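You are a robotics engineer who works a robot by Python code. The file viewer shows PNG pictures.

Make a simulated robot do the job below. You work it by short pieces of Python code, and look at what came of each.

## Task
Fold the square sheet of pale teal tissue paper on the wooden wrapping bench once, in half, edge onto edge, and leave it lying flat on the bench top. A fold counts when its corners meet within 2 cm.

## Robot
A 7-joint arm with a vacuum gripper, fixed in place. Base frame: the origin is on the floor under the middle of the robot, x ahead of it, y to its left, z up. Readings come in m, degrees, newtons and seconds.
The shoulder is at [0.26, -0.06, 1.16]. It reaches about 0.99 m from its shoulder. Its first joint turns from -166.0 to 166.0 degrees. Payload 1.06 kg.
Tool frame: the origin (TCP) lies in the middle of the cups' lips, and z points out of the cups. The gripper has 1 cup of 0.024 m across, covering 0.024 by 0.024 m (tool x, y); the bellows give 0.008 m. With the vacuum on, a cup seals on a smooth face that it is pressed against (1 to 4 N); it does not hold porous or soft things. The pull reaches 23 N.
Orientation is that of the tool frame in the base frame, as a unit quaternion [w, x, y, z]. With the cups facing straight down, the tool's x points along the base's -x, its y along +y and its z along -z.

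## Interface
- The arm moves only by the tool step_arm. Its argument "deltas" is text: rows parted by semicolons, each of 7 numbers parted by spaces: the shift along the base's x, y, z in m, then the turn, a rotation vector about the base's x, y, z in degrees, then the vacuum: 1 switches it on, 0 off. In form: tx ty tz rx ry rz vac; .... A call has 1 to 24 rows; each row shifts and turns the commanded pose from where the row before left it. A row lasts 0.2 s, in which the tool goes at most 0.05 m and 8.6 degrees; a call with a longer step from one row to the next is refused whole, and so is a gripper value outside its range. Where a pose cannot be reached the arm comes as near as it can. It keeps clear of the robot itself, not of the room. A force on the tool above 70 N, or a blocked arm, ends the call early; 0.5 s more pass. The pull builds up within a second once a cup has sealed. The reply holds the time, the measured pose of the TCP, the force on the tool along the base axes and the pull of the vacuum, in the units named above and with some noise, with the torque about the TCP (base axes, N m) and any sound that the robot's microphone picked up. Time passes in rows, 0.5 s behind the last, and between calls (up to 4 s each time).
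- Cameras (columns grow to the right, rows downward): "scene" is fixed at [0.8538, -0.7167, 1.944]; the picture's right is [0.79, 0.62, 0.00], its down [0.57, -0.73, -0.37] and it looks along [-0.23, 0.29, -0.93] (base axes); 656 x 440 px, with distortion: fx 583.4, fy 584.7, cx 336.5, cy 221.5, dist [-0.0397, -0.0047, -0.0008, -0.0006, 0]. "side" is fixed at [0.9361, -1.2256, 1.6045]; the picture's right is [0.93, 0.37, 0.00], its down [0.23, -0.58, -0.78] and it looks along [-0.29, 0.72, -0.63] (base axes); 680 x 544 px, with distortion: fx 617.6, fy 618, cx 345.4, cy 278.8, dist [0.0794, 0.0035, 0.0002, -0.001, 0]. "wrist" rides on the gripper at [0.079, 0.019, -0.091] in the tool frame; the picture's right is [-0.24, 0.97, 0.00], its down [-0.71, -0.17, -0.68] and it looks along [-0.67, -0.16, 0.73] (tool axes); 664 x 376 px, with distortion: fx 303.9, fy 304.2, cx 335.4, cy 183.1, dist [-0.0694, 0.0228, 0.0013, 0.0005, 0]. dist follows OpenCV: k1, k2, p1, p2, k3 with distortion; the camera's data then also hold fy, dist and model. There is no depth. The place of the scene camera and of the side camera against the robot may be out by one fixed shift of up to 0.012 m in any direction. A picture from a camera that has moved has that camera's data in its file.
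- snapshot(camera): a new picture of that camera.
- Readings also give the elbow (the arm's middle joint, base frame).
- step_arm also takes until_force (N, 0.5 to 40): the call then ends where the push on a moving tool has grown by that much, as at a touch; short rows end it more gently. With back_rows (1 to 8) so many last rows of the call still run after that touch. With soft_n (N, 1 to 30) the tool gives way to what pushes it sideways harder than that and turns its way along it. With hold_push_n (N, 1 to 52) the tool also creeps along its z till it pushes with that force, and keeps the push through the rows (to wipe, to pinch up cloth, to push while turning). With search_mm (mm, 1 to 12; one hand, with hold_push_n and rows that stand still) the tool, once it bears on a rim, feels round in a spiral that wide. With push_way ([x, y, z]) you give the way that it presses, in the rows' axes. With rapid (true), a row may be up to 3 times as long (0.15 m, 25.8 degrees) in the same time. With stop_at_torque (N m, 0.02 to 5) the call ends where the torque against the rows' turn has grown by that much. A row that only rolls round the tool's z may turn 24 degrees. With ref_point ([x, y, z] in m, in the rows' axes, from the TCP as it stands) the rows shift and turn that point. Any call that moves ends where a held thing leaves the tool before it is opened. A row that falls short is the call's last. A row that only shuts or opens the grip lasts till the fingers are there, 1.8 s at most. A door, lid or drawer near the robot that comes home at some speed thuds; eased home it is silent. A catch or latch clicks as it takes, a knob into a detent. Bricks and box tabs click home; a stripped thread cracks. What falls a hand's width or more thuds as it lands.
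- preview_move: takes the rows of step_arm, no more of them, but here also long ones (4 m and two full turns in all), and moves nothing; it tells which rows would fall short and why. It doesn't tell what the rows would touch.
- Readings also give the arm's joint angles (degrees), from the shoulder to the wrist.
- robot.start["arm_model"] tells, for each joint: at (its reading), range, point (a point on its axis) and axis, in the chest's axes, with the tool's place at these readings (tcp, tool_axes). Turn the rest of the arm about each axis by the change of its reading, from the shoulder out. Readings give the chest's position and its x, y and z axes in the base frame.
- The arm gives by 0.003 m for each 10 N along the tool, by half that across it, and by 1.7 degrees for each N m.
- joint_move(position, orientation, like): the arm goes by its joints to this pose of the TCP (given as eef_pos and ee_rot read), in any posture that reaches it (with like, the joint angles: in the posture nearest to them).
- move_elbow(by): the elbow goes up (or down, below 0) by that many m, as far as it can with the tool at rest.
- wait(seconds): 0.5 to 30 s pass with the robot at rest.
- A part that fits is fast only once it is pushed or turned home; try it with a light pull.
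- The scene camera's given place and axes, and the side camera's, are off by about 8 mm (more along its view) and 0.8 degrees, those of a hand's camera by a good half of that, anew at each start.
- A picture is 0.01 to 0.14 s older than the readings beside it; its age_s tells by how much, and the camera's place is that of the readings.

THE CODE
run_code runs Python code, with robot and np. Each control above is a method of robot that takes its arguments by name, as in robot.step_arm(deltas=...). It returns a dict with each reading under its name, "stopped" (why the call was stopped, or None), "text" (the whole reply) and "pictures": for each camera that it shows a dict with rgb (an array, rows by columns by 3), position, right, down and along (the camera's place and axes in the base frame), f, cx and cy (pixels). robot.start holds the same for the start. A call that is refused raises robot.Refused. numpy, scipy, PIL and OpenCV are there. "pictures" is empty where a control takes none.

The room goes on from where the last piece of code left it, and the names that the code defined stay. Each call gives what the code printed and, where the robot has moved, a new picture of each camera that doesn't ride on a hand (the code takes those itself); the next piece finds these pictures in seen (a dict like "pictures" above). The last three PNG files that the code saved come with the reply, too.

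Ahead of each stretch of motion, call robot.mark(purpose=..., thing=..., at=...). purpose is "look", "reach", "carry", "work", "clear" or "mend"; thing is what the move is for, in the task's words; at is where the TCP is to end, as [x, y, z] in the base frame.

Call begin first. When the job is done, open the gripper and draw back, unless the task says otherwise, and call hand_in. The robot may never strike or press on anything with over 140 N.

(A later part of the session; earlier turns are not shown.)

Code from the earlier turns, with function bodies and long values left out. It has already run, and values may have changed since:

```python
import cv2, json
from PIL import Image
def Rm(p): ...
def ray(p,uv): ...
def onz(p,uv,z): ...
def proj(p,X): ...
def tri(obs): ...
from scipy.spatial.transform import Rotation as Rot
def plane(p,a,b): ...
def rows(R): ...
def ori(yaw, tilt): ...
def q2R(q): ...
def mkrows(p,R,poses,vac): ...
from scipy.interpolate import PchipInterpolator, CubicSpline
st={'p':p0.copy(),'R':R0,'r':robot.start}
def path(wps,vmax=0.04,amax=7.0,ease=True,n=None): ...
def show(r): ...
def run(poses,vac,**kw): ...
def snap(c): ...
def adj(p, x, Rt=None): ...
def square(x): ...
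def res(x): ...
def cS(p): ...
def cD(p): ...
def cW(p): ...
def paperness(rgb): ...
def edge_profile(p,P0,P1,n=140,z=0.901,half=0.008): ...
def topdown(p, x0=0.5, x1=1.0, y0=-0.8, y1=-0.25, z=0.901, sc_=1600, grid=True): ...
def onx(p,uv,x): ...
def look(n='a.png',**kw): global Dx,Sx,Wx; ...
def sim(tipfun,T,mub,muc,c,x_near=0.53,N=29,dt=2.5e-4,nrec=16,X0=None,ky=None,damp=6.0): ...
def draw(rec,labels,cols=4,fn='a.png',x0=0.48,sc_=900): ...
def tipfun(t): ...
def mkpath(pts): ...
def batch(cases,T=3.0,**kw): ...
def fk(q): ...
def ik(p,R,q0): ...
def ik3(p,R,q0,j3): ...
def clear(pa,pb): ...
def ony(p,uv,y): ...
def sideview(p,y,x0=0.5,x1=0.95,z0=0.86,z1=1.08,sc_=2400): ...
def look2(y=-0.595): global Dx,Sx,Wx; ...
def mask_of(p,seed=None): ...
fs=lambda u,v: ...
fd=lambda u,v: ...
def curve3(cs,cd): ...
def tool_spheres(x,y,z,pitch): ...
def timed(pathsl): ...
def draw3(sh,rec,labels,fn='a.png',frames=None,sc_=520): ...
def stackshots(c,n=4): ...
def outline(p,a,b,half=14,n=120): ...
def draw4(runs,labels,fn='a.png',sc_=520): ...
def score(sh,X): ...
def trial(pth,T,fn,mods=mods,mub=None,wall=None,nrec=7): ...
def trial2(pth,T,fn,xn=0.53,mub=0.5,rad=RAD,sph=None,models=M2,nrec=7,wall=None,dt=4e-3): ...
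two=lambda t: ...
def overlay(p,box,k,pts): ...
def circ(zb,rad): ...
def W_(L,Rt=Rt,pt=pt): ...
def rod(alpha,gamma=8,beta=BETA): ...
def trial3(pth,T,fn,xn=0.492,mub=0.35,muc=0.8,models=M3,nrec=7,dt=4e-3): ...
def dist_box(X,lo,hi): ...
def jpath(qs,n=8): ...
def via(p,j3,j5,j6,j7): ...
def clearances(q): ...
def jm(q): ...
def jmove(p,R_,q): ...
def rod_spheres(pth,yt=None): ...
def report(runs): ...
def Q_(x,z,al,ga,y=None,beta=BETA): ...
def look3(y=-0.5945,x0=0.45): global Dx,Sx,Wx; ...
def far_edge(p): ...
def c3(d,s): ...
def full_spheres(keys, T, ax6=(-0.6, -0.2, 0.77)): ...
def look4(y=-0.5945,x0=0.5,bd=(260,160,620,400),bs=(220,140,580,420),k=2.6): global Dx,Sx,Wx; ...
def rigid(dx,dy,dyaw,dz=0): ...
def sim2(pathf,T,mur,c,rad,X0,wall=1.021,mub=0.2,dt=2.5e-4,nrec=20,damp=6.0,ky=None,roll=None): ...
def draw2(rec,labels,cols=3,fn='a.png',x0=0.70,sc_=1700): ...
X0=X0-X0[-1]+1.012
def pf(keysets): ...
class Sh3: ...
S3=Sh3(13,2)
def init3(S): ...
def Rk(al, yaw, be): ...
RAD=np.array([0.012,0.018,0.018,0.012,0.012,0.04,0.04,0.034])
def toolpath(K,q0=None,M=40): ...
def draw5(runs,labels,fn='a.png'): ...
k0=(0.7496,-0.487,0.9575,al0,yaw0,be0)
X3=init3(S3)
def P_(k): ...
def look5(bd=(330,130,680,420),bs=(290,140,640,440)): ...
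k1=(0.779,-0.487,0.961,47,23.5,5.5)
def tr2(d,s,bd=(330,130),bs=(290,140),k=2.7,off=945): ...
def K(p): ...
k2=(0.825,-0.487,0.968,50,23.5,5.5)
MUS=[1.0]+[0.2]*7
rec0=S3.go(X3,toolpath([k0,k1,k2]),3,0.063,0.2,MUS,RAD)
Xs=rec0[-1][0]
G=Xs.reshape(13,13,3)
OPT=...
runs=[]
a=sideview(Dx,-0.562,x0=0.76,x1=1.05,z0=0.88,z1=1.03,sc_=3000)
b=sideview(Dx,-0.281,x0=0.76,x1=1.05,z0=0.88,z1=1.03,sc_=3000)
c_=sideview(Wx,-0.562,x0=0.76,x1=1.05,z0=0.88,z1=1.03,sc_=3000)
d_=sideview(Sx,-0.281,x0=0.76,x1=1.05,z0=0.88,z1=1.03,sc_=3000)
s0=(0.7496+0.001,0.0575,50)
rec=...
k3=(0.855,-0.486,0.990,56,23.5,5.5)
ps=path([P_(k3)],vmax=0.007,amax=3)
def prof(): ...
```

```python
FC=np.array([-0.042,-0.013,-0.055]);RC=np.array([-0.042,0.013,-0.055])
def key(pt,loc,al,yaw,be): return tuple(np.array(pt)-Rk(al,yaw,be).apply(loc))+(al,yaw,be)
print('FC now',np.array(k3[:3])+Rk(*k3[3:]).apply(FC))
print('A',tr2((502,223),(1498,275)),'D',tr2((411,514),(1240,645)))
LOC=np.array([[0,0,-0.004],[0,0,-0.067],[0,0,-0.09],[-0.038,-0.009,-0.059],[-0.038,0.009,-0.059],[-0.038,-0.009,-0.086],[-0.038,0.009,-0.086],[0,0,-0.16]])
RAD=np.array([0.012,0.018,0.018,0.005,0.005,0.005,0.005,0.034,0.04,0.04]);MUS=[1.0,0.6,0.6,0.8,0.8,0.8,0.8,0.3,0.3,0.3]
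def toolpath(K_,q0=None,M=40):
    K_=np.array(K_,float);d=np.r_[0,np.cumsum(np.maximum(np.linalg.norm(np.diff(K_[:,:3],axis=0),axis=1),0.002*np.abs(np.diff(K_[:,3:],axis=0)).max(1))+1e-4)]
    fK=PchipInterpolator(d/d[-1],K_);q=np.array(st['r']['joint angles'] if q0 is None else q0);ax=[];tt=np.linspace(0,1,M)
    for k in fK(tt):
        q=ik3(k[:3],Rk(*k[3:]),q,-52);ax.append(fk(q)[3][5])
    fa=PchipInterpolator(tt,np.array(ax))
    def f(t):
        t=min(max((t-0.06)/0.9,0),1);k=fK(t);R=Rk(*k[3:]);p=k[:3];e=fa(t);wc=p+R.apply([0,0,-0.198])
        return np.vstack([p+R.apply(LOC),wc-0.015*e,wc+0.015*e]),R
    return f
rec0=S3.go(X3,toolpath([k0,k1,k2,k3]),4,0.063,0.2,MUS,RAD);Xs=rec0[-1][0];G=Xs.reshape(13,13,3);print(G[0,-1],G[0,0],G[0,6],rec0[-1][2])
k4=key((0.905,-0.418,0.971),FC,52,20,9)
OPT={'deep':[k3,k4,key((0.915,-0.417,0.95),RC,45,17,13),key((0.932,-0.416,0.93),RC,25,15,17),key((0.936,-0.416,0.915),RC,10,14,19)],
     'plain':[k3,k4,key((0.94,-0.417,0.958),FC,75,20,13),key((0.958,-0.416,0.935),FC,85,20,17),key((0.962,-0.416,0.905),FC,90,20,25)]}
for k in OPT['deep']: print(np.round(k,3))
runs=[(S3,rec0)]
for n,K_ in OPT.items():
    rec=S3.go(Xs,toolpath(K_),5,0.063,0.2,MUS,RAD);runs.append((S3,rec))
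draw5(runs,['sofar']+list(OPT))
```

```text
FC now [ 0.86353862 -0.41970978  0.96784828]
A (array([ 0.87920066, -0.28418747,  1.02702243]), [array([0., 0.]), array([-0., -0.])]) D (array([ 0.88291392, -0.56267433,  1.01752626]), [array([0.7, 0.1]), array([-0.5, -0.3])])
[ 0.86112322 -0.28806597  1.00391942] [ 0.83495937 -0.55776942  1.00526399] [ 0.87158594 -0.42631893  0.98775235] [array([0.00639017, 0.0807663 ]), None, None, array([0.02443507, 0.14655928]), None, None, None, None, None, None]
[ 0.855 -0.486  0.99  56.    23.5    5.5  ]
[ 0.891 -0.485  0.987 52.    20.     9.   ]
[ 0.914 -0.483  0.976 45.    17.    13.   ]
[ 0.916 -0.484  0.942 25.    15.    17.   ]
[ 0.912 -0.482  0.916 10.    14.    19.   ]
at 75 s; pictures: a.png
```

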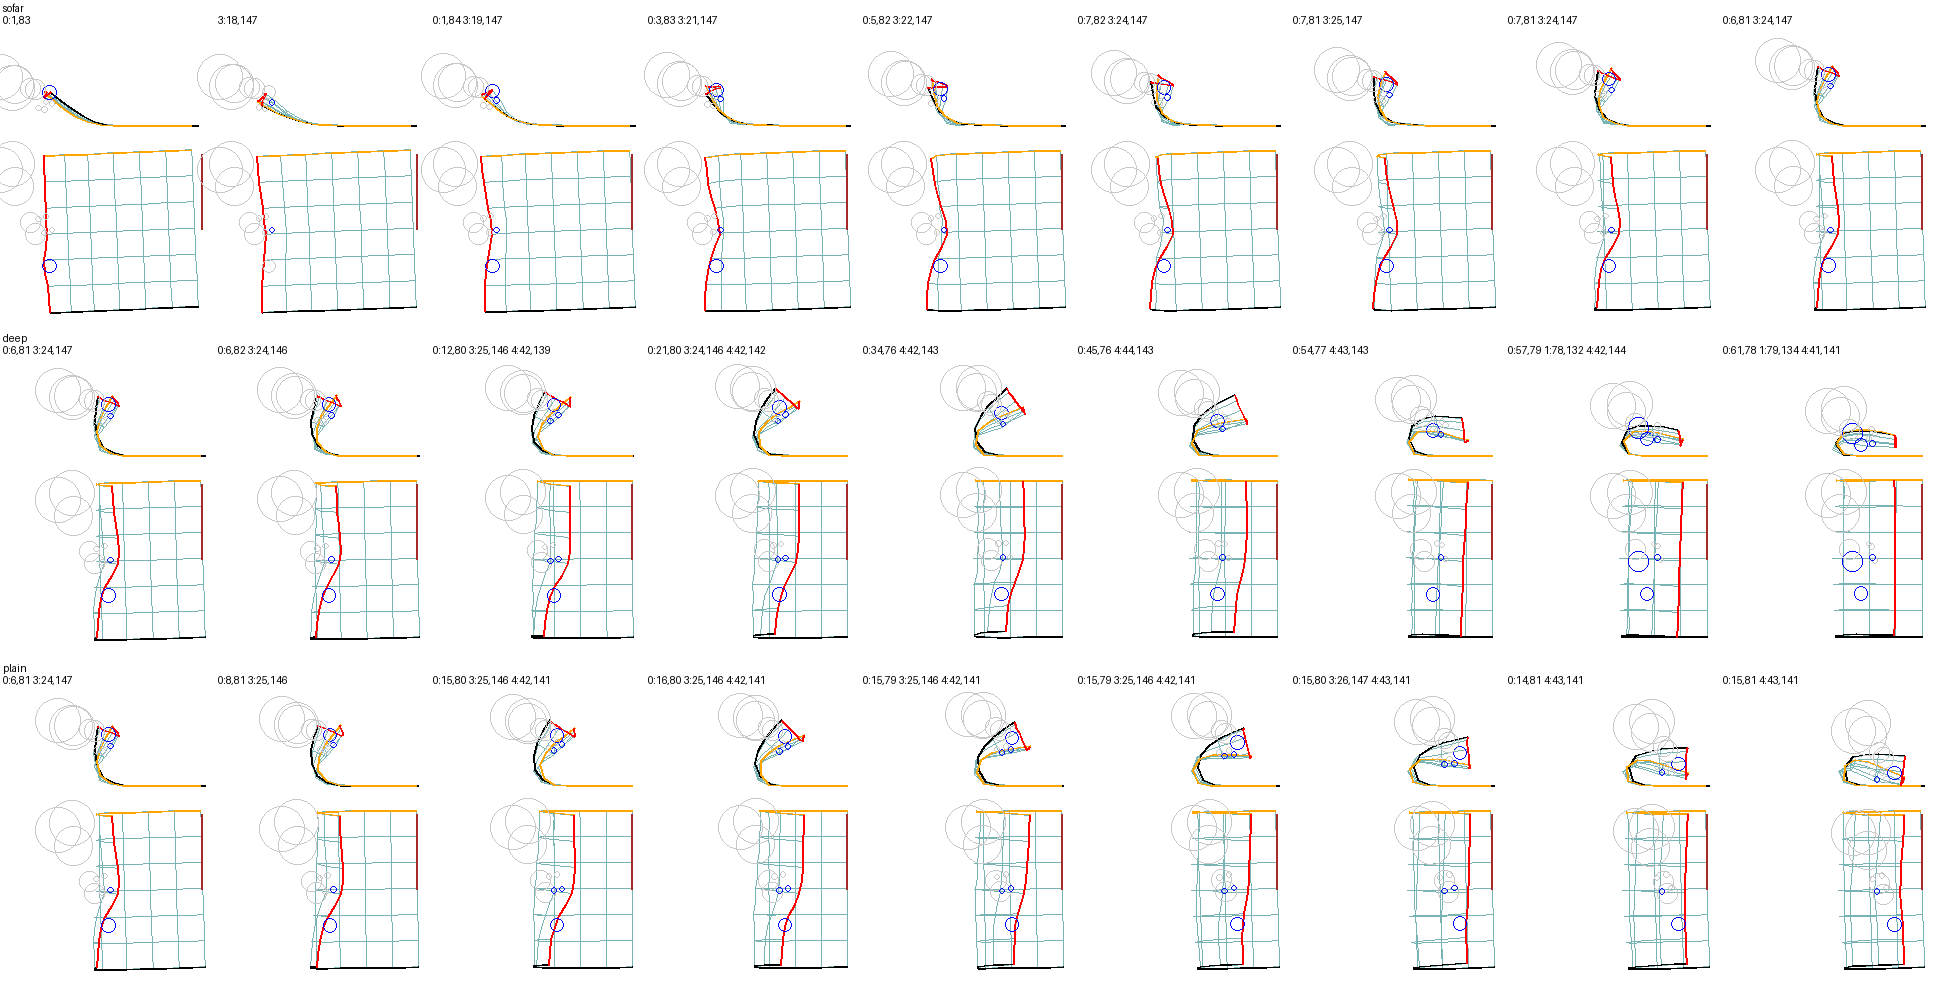

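```python
k5=OPT['deep'][2]
robot.mark(purpose='work',thing='sheet of tissue paper',at=[float(v) for v in k5[:3]])
ps=path([P_(k4),P_(k5)],vmax=0.008,amax=3);print(len(ps))
print(robot.preview_move(deltas=rows(mkrows(st['p'],st['R'],ps,0)))['text'])
run(ps,0);look5();prof()
```

```text
10
every row is in reach
time: 78.4 | eef_pos: [0.9132, -0.483, 0.9758] | ee_rot: [-0.15, -0.405, 0.669, -0.605] | contact_force: [-0.3, 0.6, 0.0] | torque: [0.0, 0.01, -0.02] | pull: 0.1 | joint angles: [-9.1, 78.9, -56.6, 90.7, -107.3, 20.0, 48.8] | elbow: [0.6691, -0.0279, 1.2174] | joints allow a turn about the tool's z of: [140.0, -290.0] | chest position: [0.261, -0.0006, 1.1601] | chest axes: [[1.0, 0.0, -0.0013], [0.0, 1.0, 0.0005], [0.0013, -0.0005, 1.0]]
wrist [ 0.856 -0.298  1.023] fe [ 0.792 -0.318  1.027] j5pt [ 0.736 -0.117  1.162] [-0.95 -0.31  0.07]
at 79 s; pictures: scene, side, a.png, c.png, b.png
```

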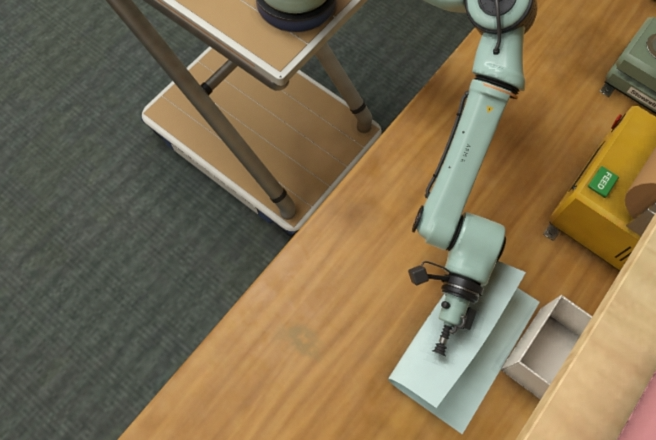

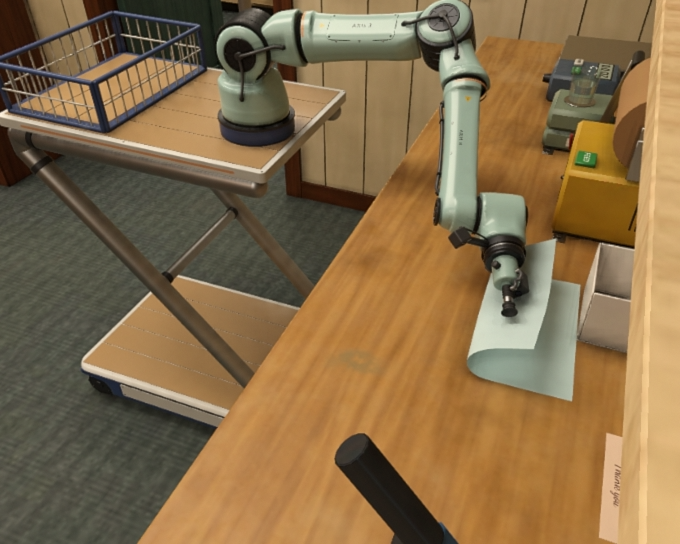

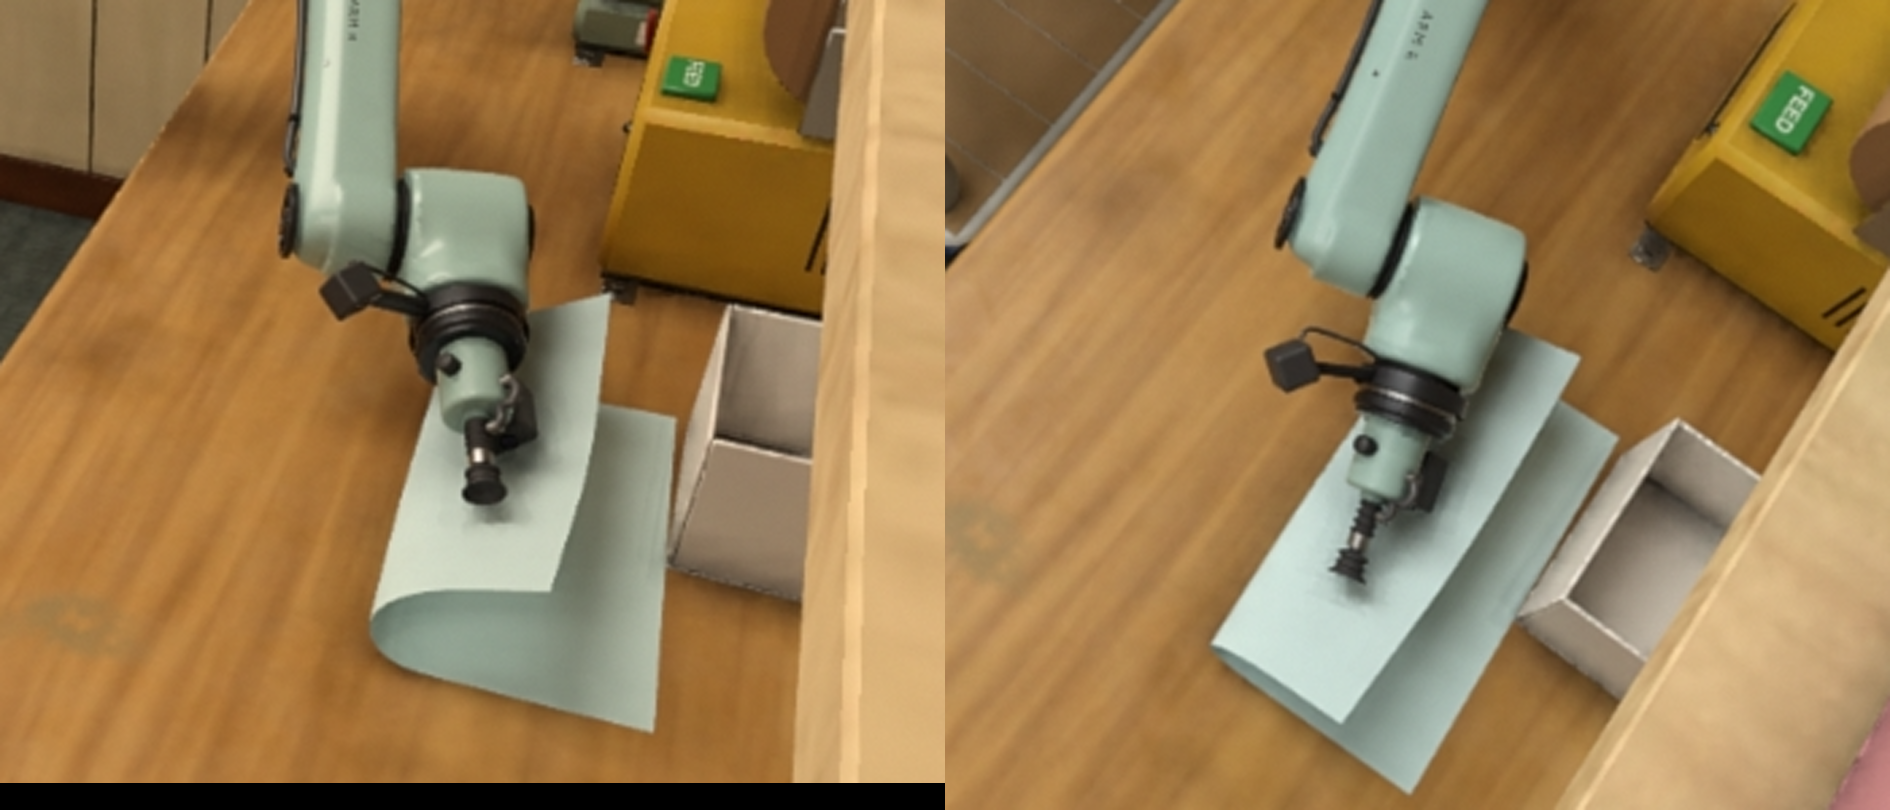

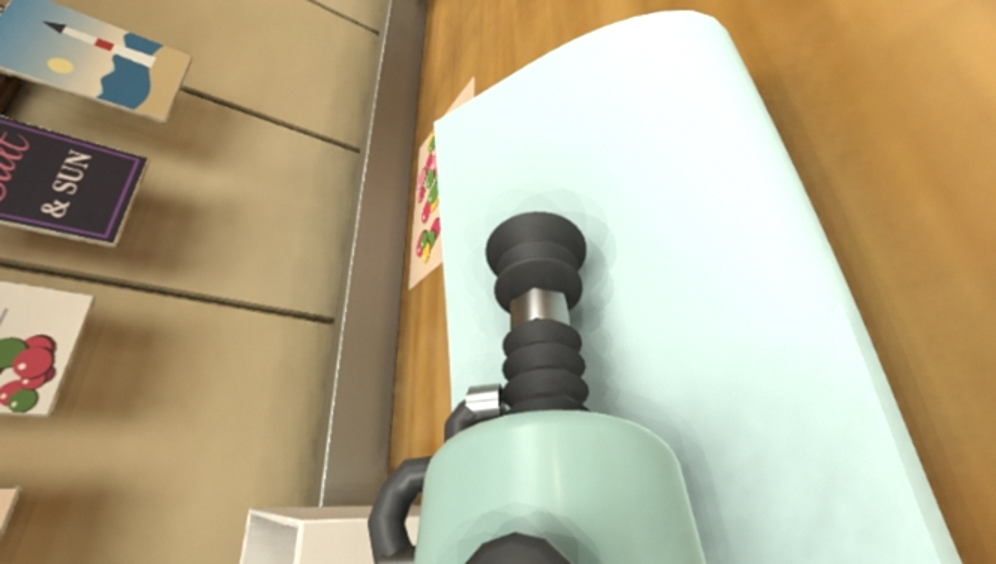

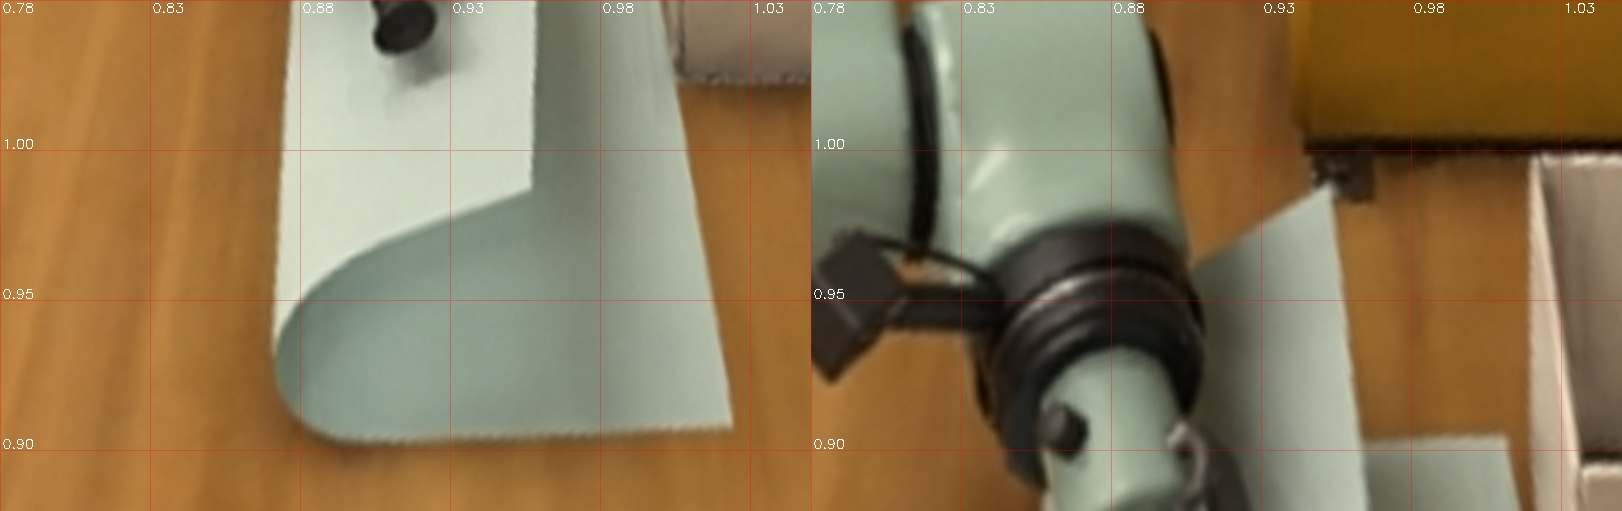

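```python
A_=tr2((609,294),(1580,356));D_=tr2((551,591),(1342,723));print(A_,D_)
# edge in the scene crop and side crop
es=np.array([(1580,356),(1551,402),(1522,451),(1490,503),(1455,556),(1418,610),(1380,667),(1342,723)])
ed=np.array([(609,294),(604,350),(599,410),(592,450),(581,495),(567,543),(551,591)])
def trace(pic,P0,P1,n=15,half=7):
    img=cv2.GaussianBlur(pic['rgb'].astype(np.float32).mean(2),(0,0),0.6);P0=np.array(P0,float);P1=np.array(P1,float);t=(P1-P0)/np.linalg.norm(P1-P0);nn=np.array([t[1],-t[0]]);out=[]
    for a in np.linspace(0.04,0.96,n):
        d=np.linspace(-half,half,141);uv=(P0+a*(P1-P0)+d[:,None]*nn).astype(np.float32);v=cv2.remap(img,uv[None,:,0],uv[None,:,1],cv2.INTER_CUBIC)[0]
        g=np.convolve(-np.gradient(v),np.ones(9),'same')[8:-8];out.append(uv[8+g.argmax()])
    return np.array(out)
def edge3(A,D):
    us=trace(Sx,proj(Sx,A)[0],proj(Sx,D)[0]);ud=trace(Dx,proj(Dx,A)[0],proj(Dx,D)[0]);out=[]
    # intersect each side ray with the ruled surface of scene rays
    fs=PchipInterpolator(np.linspace(0,1,len(us)),us);tt=np.linspace(-0.04,1.04,200);rs=ray(Sx,fs(tt))
    for u in ud:
        d=ray(Dx,u)[0];n=np.cross(rs,d);dist=np.abs(n@(Dx['position']-Sx['position']))/np.linalg.norm(n,axis=1);out.append(tri([(Dx,u),(Sx,fs(tt[dist.argmin()]))])[0])
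    return np.array(out)
print(edge3(A_[0],D_[0]).round(3))
Rn=q2R(st['r']['ee_rot']);pn=np.array(st['r']['eef_pos']);print('FC',pn+Rn.apply(FC),'RC',pn+Rn.apply(RC))
a=overlay(Dx,(450,230,590,410),6,[]);b=overlay(Sx,(385,255,545,435),6,[]);Image.fromarray(np.hstack([a,b])).save('a.png')
```

```text
(array([ 0.95134808, -0.27928175,  0.98804967]), [array([-0.2, -0. ]), array([0.2, 0.1])]) (array([ 0.95773225, -0.55640387,  0.98449212]), [array([0.3, 0. ]), array([-0.2, -0.1])])
[[ 0.953 -0.342  1.021]
 [ 0.955 -0.335  1.001]
 [ 0.957 -0.333  0.985]
 [ 0.957 -0.368  0.996]
 [ 0.96  -0.339  0.96 ]
 [ 0.962 -0.327  0.936]
 [ 0.963 -0.361  0.946]
 [ 0.962 -0.421  0.978]
 [ 0.962 -0.436  0.975]
 [ 0.962 -0.452  0.974]
 [ 0.961 -0.479  0.981]
 [ 0.961 -0.489  0.976]
 [ 0.959 -0.518  0.987]
 [ 0.958 -0.539  0.991]
 [ 0.957 -0.554  0.991]]
FC [ 0.93302418 -0.41588676  0.96800159] RC [ 0.91421813 -0.4174463   0.95011584]
at 79 s; pictures: a.png
```

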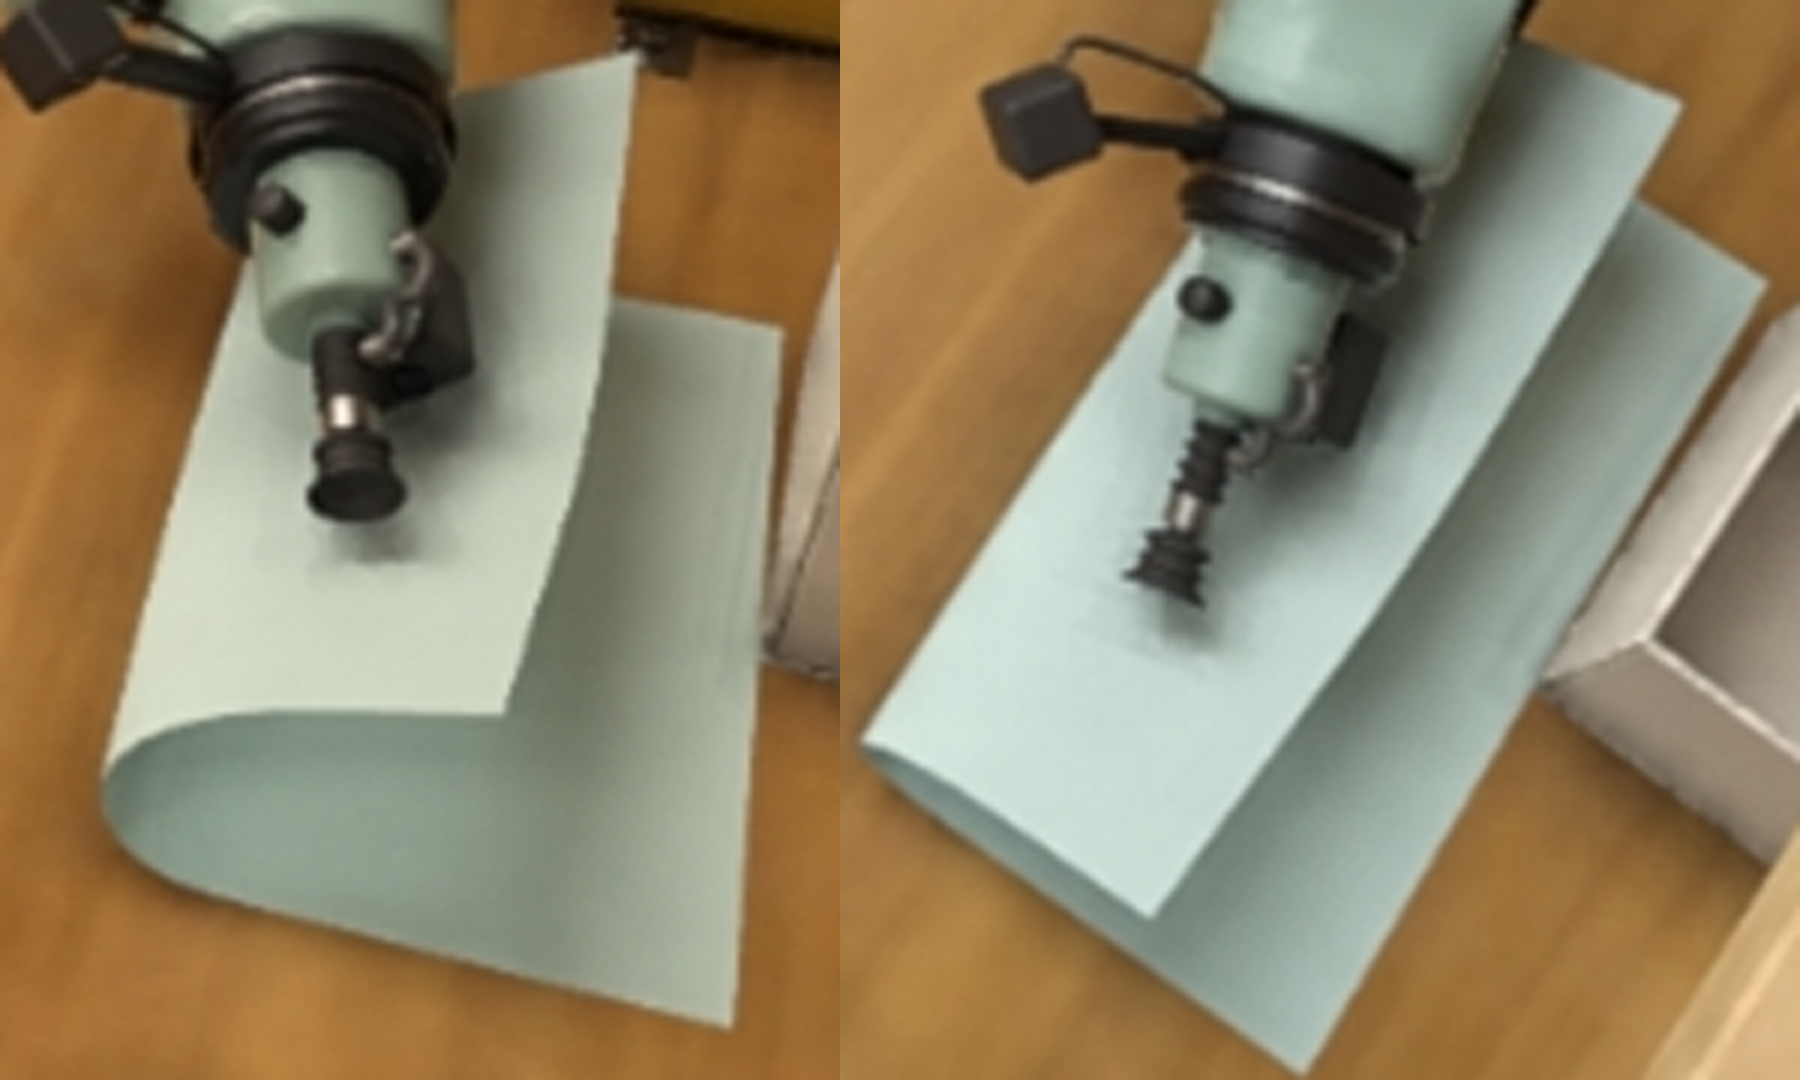

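```python
def clear_(q):
    a,b,pts,axs=fk(q);wc=pts[5];e=axs[5];ez=abs(e[2]);rr=np.sqrt(1-ez**2)
    low=lambda c,half,r:c[2]-half*ez-r*rr
    cam=a+b@np.array([.0875,.022,-.106]);box=min((a+b@np.array([-.042,y,z]))[2] for y in (-.013,.013) for z in (-.055,-.09))
    return f'wc {wc.round(3)} e {e.round(2)} hous {low(wc,0.047,0.04):.3f} fore {low(wc+0.068*e,0.03,0.04):.3f} cam {cam.round(3)} box {box:.3f}'
q0=np.array(st['r']['joint angles'])
for al,yaw,be,pt in [(15,8,20,(0.905,-0.465,0.94)),(15,8,20,(0.93,-0.465,0.912)),(15,14,20,(0.93,-0.465,0.912)),(15,14,28,(0.93,-0.465,0.912)),(15,8,35,(0.93,-0.465,0.912)),(15,20,35,(0.93,-0.465,0.912)),(15,20,50,(0.93,-0.465,0.91)),(15,30,50,(0.93,-0.465,0.91))]:
    for j3 in (-45,-57,-68):
        q=q0.copy()
        for a in np.linspace(0,1,8)[1:]:
            k=np.array(k5)*(1-a)+np.array(pt+(al,yaw,be))*a;q=ik3(k[:3],Rk(*k[3:]),q,q0[2]*(1-a)+j3*a)
        print((al,yaw,be,pt[2]),q.round(0),clear_(q))
```

```text
(15, 8, 20, 0.94) [ -7.  78. -45.  86. -75.  26.  48.] wc [ 0.879 -0.281  1.008] e [-0.91  0.03 -0.42] hous 0.952 fore 0.930 cam [ 0.802 -0.379  0.978] box 0.937
(15, 8, 20, 0.94) [-13.  88. -57.  83. -47.  18.  31.] wc [ 0.879 -0.281  1.008] e [-0.75  0.13 -0.65] hous 0.947 fore 0.914 cam [ 0.802 -0.379  0.978] box 0.937
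(15, 8, 20, 0.94) [-16.  98. -68.  75.  -3.  20.  -2.] wc [ 0.879 -0.281  1.008] e [-0.27  0.3  -0.92] hous 0.949 fore 0.902 cam [ 0.802 -0.379  0.978] box 0.937
(15, 8, 20, 0.912) [ -6.  84. -45.  77. -64.  28.  39.] wc [ 0.904 -0.281  0.98 ] e [-0.83  0.08 -0.55] hous 0.921 fore 0.893 cam [ 0.827 -0.379  0.95 ] box 0.909
(15, 8, 20, 0.912) [-11.  93. -57.  72. -35.  23.  21.] wc [ 0.904 -0.281  0.98 ] e [-0.63  0.19 -0.76] hous 0.918 fore 0.879 cam [ 0.827 -0.379  0.95 ] box 0.909
(15, 8, 20, 0.912) [-13. 101. -68.  66.  -3.  25.  -0.] wc [ 0.904 -0.281  0.98 ] e [-0.3   0.29 -0.91] hous 0.920 fore 0.874 cam [ 0.827 -0.379  0.95 ] box 0.909
(15, 14, 20, 0.912) [ -5.  81. -45.  83. -86.  24.  57.] wc [ 0.885 -0.284  0.98 ] e [-0.95 -0.13 -0.29] hous 0.928 fore 0.913 cam [ 0.818 -0.391  0.95 ] box 0.909
(15, 14, 20, 0.912) [-11.  89. -57.  82. -67.  14.  49.] wc [ 0.885 -0.284  0.98 ] e [-0.91 -0.07 -0.42] hous 0.924 fore 0.903 cam [ 0.818 -0.391  0.95 ] box 0.909
(15, 14, 20, 0.912) [-14. 101. -68.  72.  -9.  15.   3.] wc [ 0.885 -0.284  0.98 ] e [-0.38  0.24 -0.89] hous 0.920 fore 0.874 cam [ 0.818 -0.391  0.95 ] box 0.909
(15, 14, 28, 0.912) [ -5.  80. -45.  82. -74.  16.  44.] wc [ 0.888 -0.295  1.005] e [-0.89  0.02 -0.45] hous 0.948 fore 0.925 cam [ 0.82  -0.397  0.963] box 0.917
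(15, 14, 28, 0.912) [-11.  90. -57.  75. -22.  13.   5.] wc [ 0.888 -0.295  1.005] e [-0.44  0.34 -0.83] hous 0.944 fore 0.901 cam [ 0.82  -0.397  0.963] box 0.917
(15, 14, 28, 0.912) [-13.  98. -68.  67.  17.  19. -25.] wc [ 0.888 -0.295  1.005] e [ 0.05  0.49 -0.87] hous 0.944 fore 0.900 cam [ 0.82  -0.397  0.963] box 0.917
(15, 8, 35, 0.912) [ -5.  83. -45.  70. -26.  23.   1.] wc [ 0.907 -0.304  1.026] e [-0.36  0.51 -0.79] hous 0.964 fore 0.924 cam [ 0.829 -0.392  0.974] box 0.924
(15, 8, 35, 0.912) [ -8.  90. -57.  64.   5.  26. -19.] wc [ 0.907 -0.304  1.026] e [-0.01  0.58 -0.82] hous 0.964 fore 0.922 cam [ 0.829 -0.392  0.974] box 0.924
(15, 8, 35, 0.912) [ -9.  96. -68.  59.  26.  31. -32.] wc [ 0.907 -0.304  1.026] e [ 0.21  0.58 -0.78] hous 0.964 fore 0.924 cam [ 0.829 -0.392  0.974] box 0.924
(15, 20, 35, 0.912) [ -2.  75. -45.  85. -99.   6.  60.] wc [ 0.875 -0.313  1.026] e [-0.96 -0.2  -0.21] hous 0.977 fore 0.966 cam [ 0.816 -0.415  0.974] box 0.924
(15, 20, 35, 0.912) [  -3.   77.  -55.   81. -141.   -4.  106.] wc [ 0.875 -0.313  1.026] e [-0.7  -0.57  0.42] hous 0.969 fore 1.006 cam [ 0.816 -0.415  0.974] box 0.924
(15, 20, 35, 0.912) [  -3.   77.  -55.   81. -140.   -4.  105.] wc [ 0.875 -0.312  1.026] e [-0.71 -0.57  0.42] hous 0.970 fore 1.005 cam [ 0.816 -0.415  0.974] box 0.924
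(15, 20, 50, 0.91) [ -1.  80. -45.  64.  19.  24. -53.] wc [ 0.886 -0.345  1.062] e [ 0.37  0.78 -0.51] hous 1.003 fore 0.977 cam [ 0.822 -0.433  0.992] box 0.937
(15, 20, 50, 0.91) [  -2.   77.  -57.   80. -113.  -21.   78.] wc [ 0.887 -0.345  1.062] e [-0.92 -0.38  0.04] hous 1.020 fore 1.023 cam [ 0.822 -0.433  0.992] box 0.937
(15, 20, 50, 0.91) [ -6.  85. -68.  81. -97. -29.  72.] wc [ 0.887 -0.345  1.062] e [-0.95 -0.3  -0.03] hous 1.020 fore 1.018 cam [ 0.822 -0.433  0.992] box 0.937
(15, 30, 50, 0.91) [  2.  72. -45.  85. -91. -12.  41.] wc [ 0.866 -0.355  1.062] e [-0.93 -0.05 -0.36] hous 1.008 fore 0.990 cam [ 0.818 -0.452  0.992] box 0.937
(15, 30, 50, 0.91) [ -4.  79. -57.  85. -83. -21.  43.] wc [ 0.866 -0.355  1.062] e [-0.94 -0.08 -0.34] hous 1.008 fore 0.991 cam [ 0.818 -0.452  0.992] box 0.937
(15, 30, 50, 0.91) [ -7.  86. -68.  84. -77. -31.  47.] wc [ 0.866 -0.355  1.062] e [-0.94 -0.13 -0.3 ] hous 1.009 fore 0.994 cam [ 0.818 -0.452  0.992] box 0.937
at 79 s; pictures: none, as the robot has not moved
```

```python
def postures(keys,j3s=(-50,-57,-63),n=4,q0=None,k_from=None):
    for j3 in j3s:
        q=np.array(st['r']['joint angles'] if q0 is None else q0);kp=np.array(k_from);print('j3',j3)
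        for i,kk in enumerate(keys):
            qs=q[2]
            for a in np.linspace(0,1,n+1)[1:]:
                k=kp*(1-a)+np.array(kk)*a;q=ik3(k[:3],Rk(*k[3:]),q,qs*(1-a)+j3*a)
            kp=np.array(kk);print('  ',q.round(0),clear_(q))
KS=[(0.908,-0.463,0.974,45,21,13),(0.912,-0.462,0.957,36,25,20),(0.935,-0.461,0.943,30,27,22),(0.96,-0.46,0.912,28,29,23)]
postures(KS,k_from=k5)
# elastic model started from a state like the real one
OPT={}
Xa=runs[0][1][-1][0]
for mub_,c_ in ((0.25,0.063),(0.25,0.05)):
    mus=[1.0]+[mub_]*9
    r1=S3.go(X3,toolpath([k0,k1,k2,k3,k4,k5],q0=[-5,72.3,-51.9,117.5,-145.6,50.3,76.2]),5,c_,0.2,mus,RAD);G=r1[-1][0].reshape(13,13,3);print(G[0,-1],G[0,0],r1[-1][2])
    r2=S3.go(r1[-1][0],toolpath([k5]+KS),4,c_,0.2,mus,RAD);OPT[f'{mub_} {c_} a']=r1;OPT[f'{mub_} {c_} b']=r2
draw5([(S3,r) for r in OPT.values()],list(OPT))
```

```text
j3 -50
   [  -7.   73.  -50.   95. -120.   27.   55.] wc [ 0.839 -0.283  1.019] e [-0.91 -0.39  0.17] hous 0.971 fore 0.986 cam [ 0.802 -0.404  1.043] box 0.948
   [  -5.   72.  -50.   93. -136.   20.   75.] wc [ 0.833 -0.293  1.025] e [-0.8  -0.5   0.33] hous 0.971 fore 1.000 cam [ 0.799 -0.418  1.025] box 0.943
   [  -4.   74.  -50.   88. -138.   17.   82.] wc [ 0.852 -0.297  1.017] e [-0.76 -0.55  0.34] hous 0.963 fore 0.993 cam [ 0.817 -0.421  1.006] box 0.934
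   [  -2.   78.  -50.   81. -137.   14.   84.] wc [ 0.872 -0.301  0.989] e [-0.74 -0.58  0.35] hous 0.936 fore 0.965 cam [ 0.84  -0.425  0.973] box 0.905
j3 -57
   [ -11.   77.  -57.   94. -122.   21.   62.] wc [ 0.839 -0.283  1.019] e [-0.87 -0.4   0.28] hous 0.967 fore 0.991 cam [ 0.802 -0.404  1.043] box 0.948
   [  -8.   75.  -57.   92. -144.   15.   87.] wc [ 0.833 -0.293  1.025] e [-0.68 -0.52  0.51] hous 0.966 fore 1.010 cam [ 0.799 -0.418  1.025] box 0.943
   [  -7.   77.  -57.   86. -148.   11.   97.] wc [ 0.852 -0.297  1.017] e [-0.61 -0.56  0.55] hous 0.958 fore 1.005 cam [ 0.817 -0.421  1.006] box 0.934
   [  -5.   81.  -57.   80. -148.    9.  100.] wc [ 0.872 -0.301  0.989] e [-0.57 -0.59  0.57] hous 0.930 fore 0.978 cam [ 0.84  -0.425  0.973] box 0.905
j3 -63
   [ -13.   81.  -63.   94. -126.   16.   70.] wc [ 0.839 -0.283  1.019] e [-0.81 -0.41  0.41] hous 0.963 fore 0.998 cam [ 0.802 -0.404  1.043] box 0.948
   [ -10.   78.  -63.   90. -156.   10.  103.] wc [ 0.833 -0.293  1.025] e [-0.48 -0.51  0.71] hous 0.963 fore 1.024 cam [ 0.799 -0.418  1.025] box 0.943
   [  -9.   80.  -63.   83. -166.    6.  119.] wc [ 0.852 -0.297  1.017] e [-0.31 -0.52  0.8 ] hous 0.956 fore 1.023 cam [ 0.817 -0.421  1.006] box 0.934
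   [  -6.   84.  -63.   74. -173.    2.  130.] wc [ 0.872 -0.301  0.989] e [-0.15 -0.5   0.85] hous 0.928 fore 1.001 cam [ 0.84  -0.425  0.973] box 0.905
[ 0.97687868 -0.29323891  0.98256791] [ 0.92240954 -0.55728465  1.01974818] [array([0.03840189, 0.08273394]), None, None, None, array([0.05266521, 0.15018961]), None, None, None, None, None]
[ 0.84511481 -0.28881329  0.97921948] [ 0.79162321 -0.56277733  0.98352479] [None, None, None, None, None, None, None, None, None, array([0.        , 0.26270746])]
at 79 s; pictures: a.png
```

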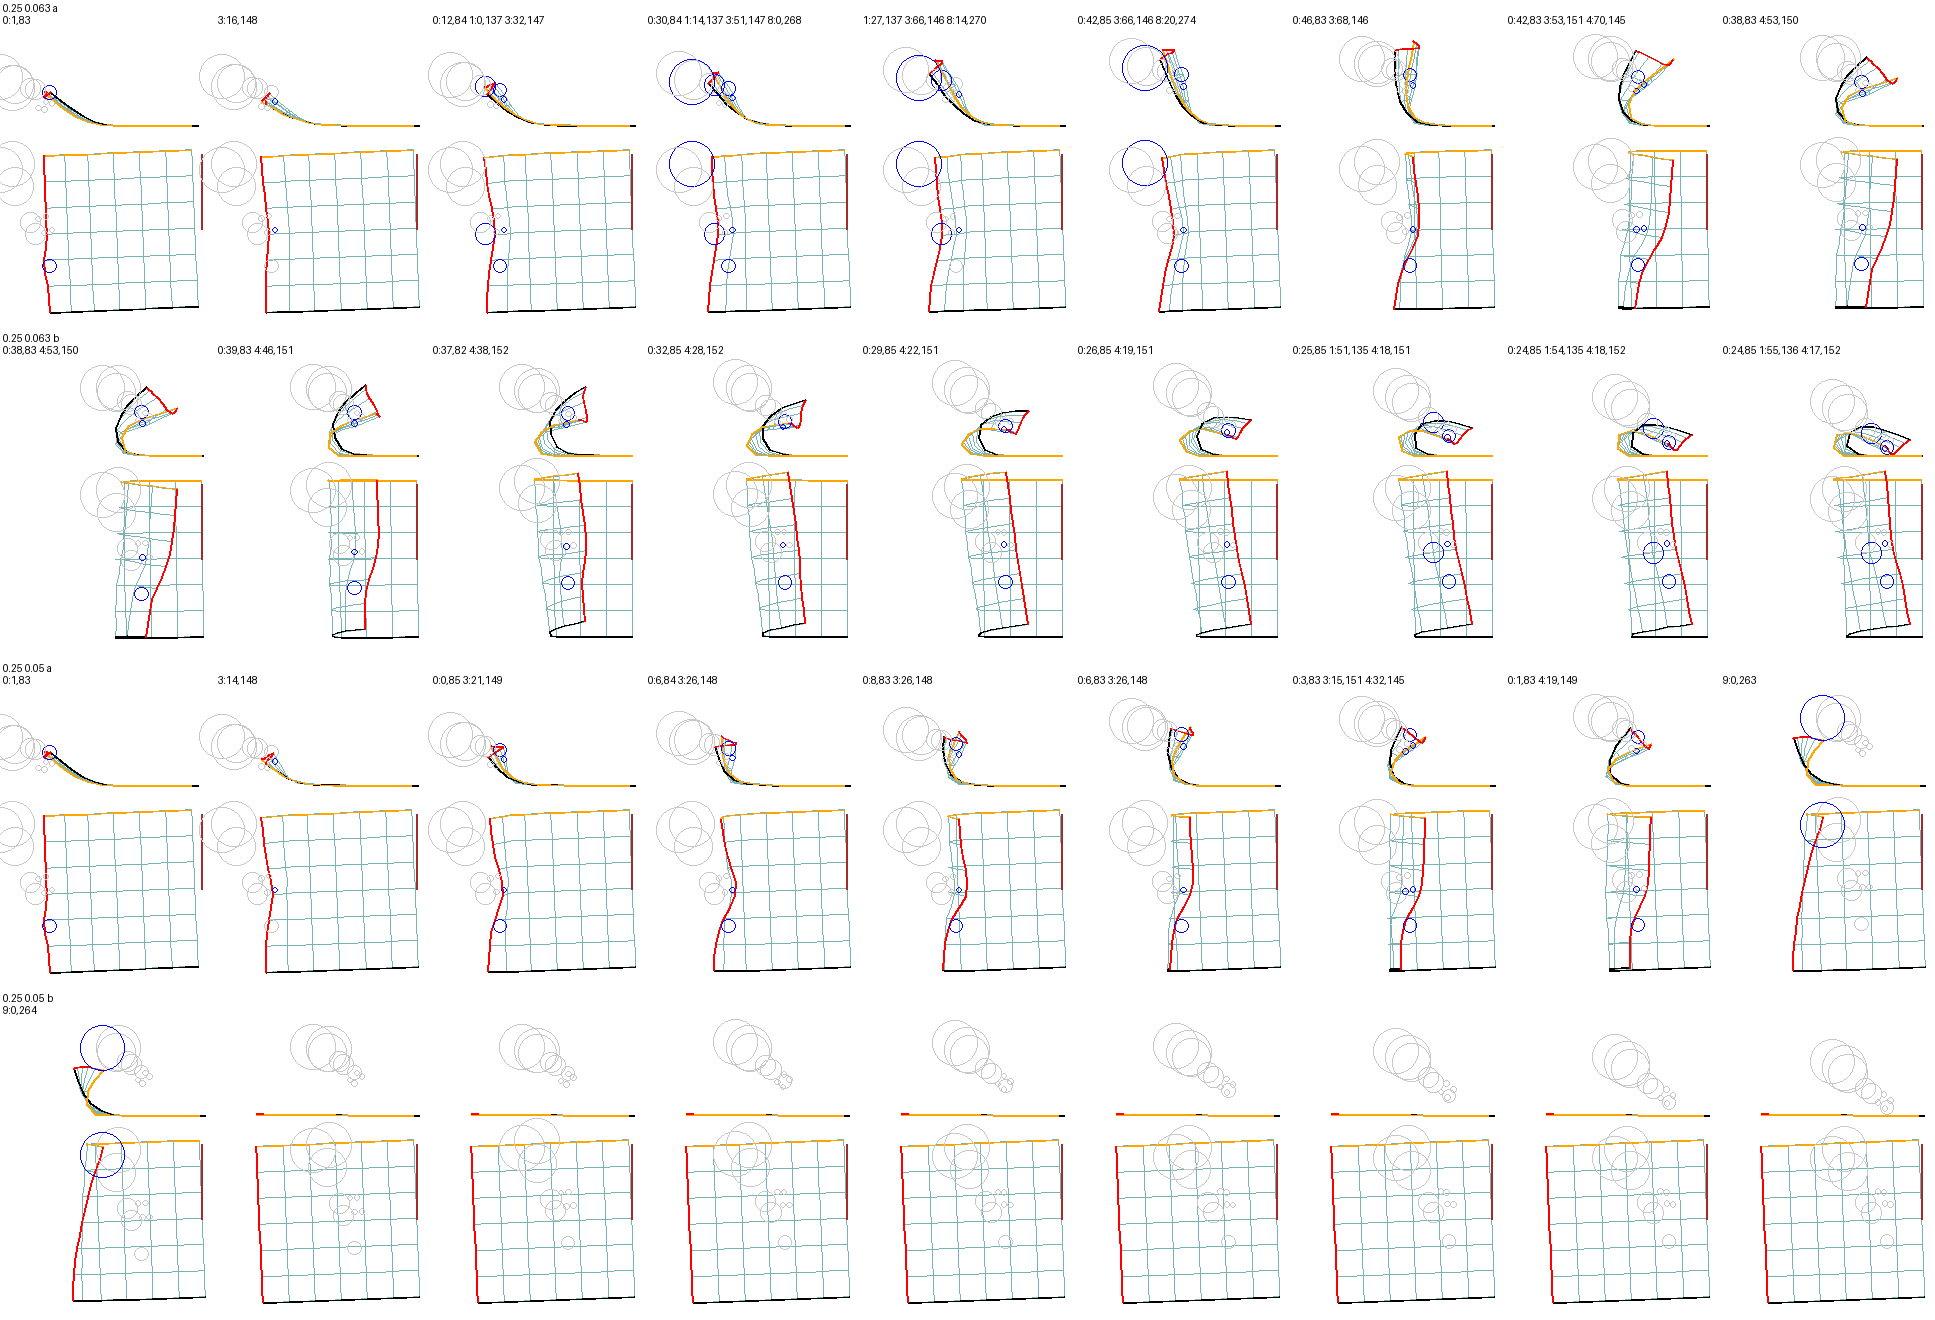

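```python
def init_fold(S,prof_):
    # prof_: points (x,z) from far edge to near edge along the centre line
    p=np.array(prof_);d=np.r_[0,np.cumsum(np.hypot(*np.diff(p,axis=0).T))];f=PchipInterpolator(d,p);dd=np.linspace(0,d[-1],400);Q=f(dd);N=S.N
    pts=[Q[0]];i=0
    for k in range(N-1):
        ds=np.hypot(*(Q[i:]-pts[-1]).T);j=np.argmax(ds>=S.h) if (ds>=S.h).any() else len(ds)-1
        i+=j;v=Q[i]-pts[-1];pts.append(pts[-1]+v/np.linalg.norm(v)*S.h)
    pts=np.array(pts)[::-1];X=np.zeros((N,N,3))
    for j in range(N): X[:,j]=np.c_[pts[:,0]-1.0205,np.full(N,j*S.h-0.14),pts[:,1]-0.9]
    return Rot.from_euler('z',2.9,degrees=True).apply(X.reshape(-1,3))+[1.0205,-0.4115,0.9]
pr=[(1.0205,0.9),(0.96,0.9),(0.905,0.9),(0.885,0.903),(0.872,0.917),(0.878,0.934),(0.895,0.943),(0.917,0.9495),(0.94,0.961),(0.965,0.975)]
S9=Sh3(9,0);S11=Sh3(11,0)
C_={'diag':[k5,(0.912,-0.483,0.962,28,21,17),(0.925,-0.482,0.935,20,24,21),(0.945,-0.482,0.918,18,26,22),(0.962,-0.481,0.9125,18,28,22)],
    'high':[k5,(0.917,-0.483,0.965,28,21,17),(0.945,-0.482,0.955,20,24,21),(0.96,-0.482,0.935,18,26,22),(0.962,-0.481,0.9125,18,28,22)]}
runs=[];labs=[]
for S,c_ in ((S11,0.063),(S9,0.055)):
    Xi=init_fold(S,pr);r0=S.go(Xi,toolpath([k5,k5]),0.6,c_,0.2,[1.0]+[2.0]*9,RAD,nrec=1);G=r0[-1][0].reshape(S.N,S.N,3);print(G[0,-1].round(3),G[0,0].round(3),r0[-1][2])
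    for n,K_ in C_.items():
        runs.append((S,S.go(r0[-1][0],toolpath(K_),4,c_,0.2,[1.0]+[0.35]*9,RAD)));labs.append(f'{n} N{S.N}')
draw5(runs,labs)
```

```text
[ 1.017 -0.313  0.922] [ 0.93  -0.577  0.955] [None, None, None, None, array([0.06827136, 0.14880817]), None, None, None, None, None]
[ 1.002 -0.305  0.901] [ 0.95  -0.579  0.92 ] [None, None, None, None, None, None, None, None, None, None]
at 79 s; pictures: a.png
```

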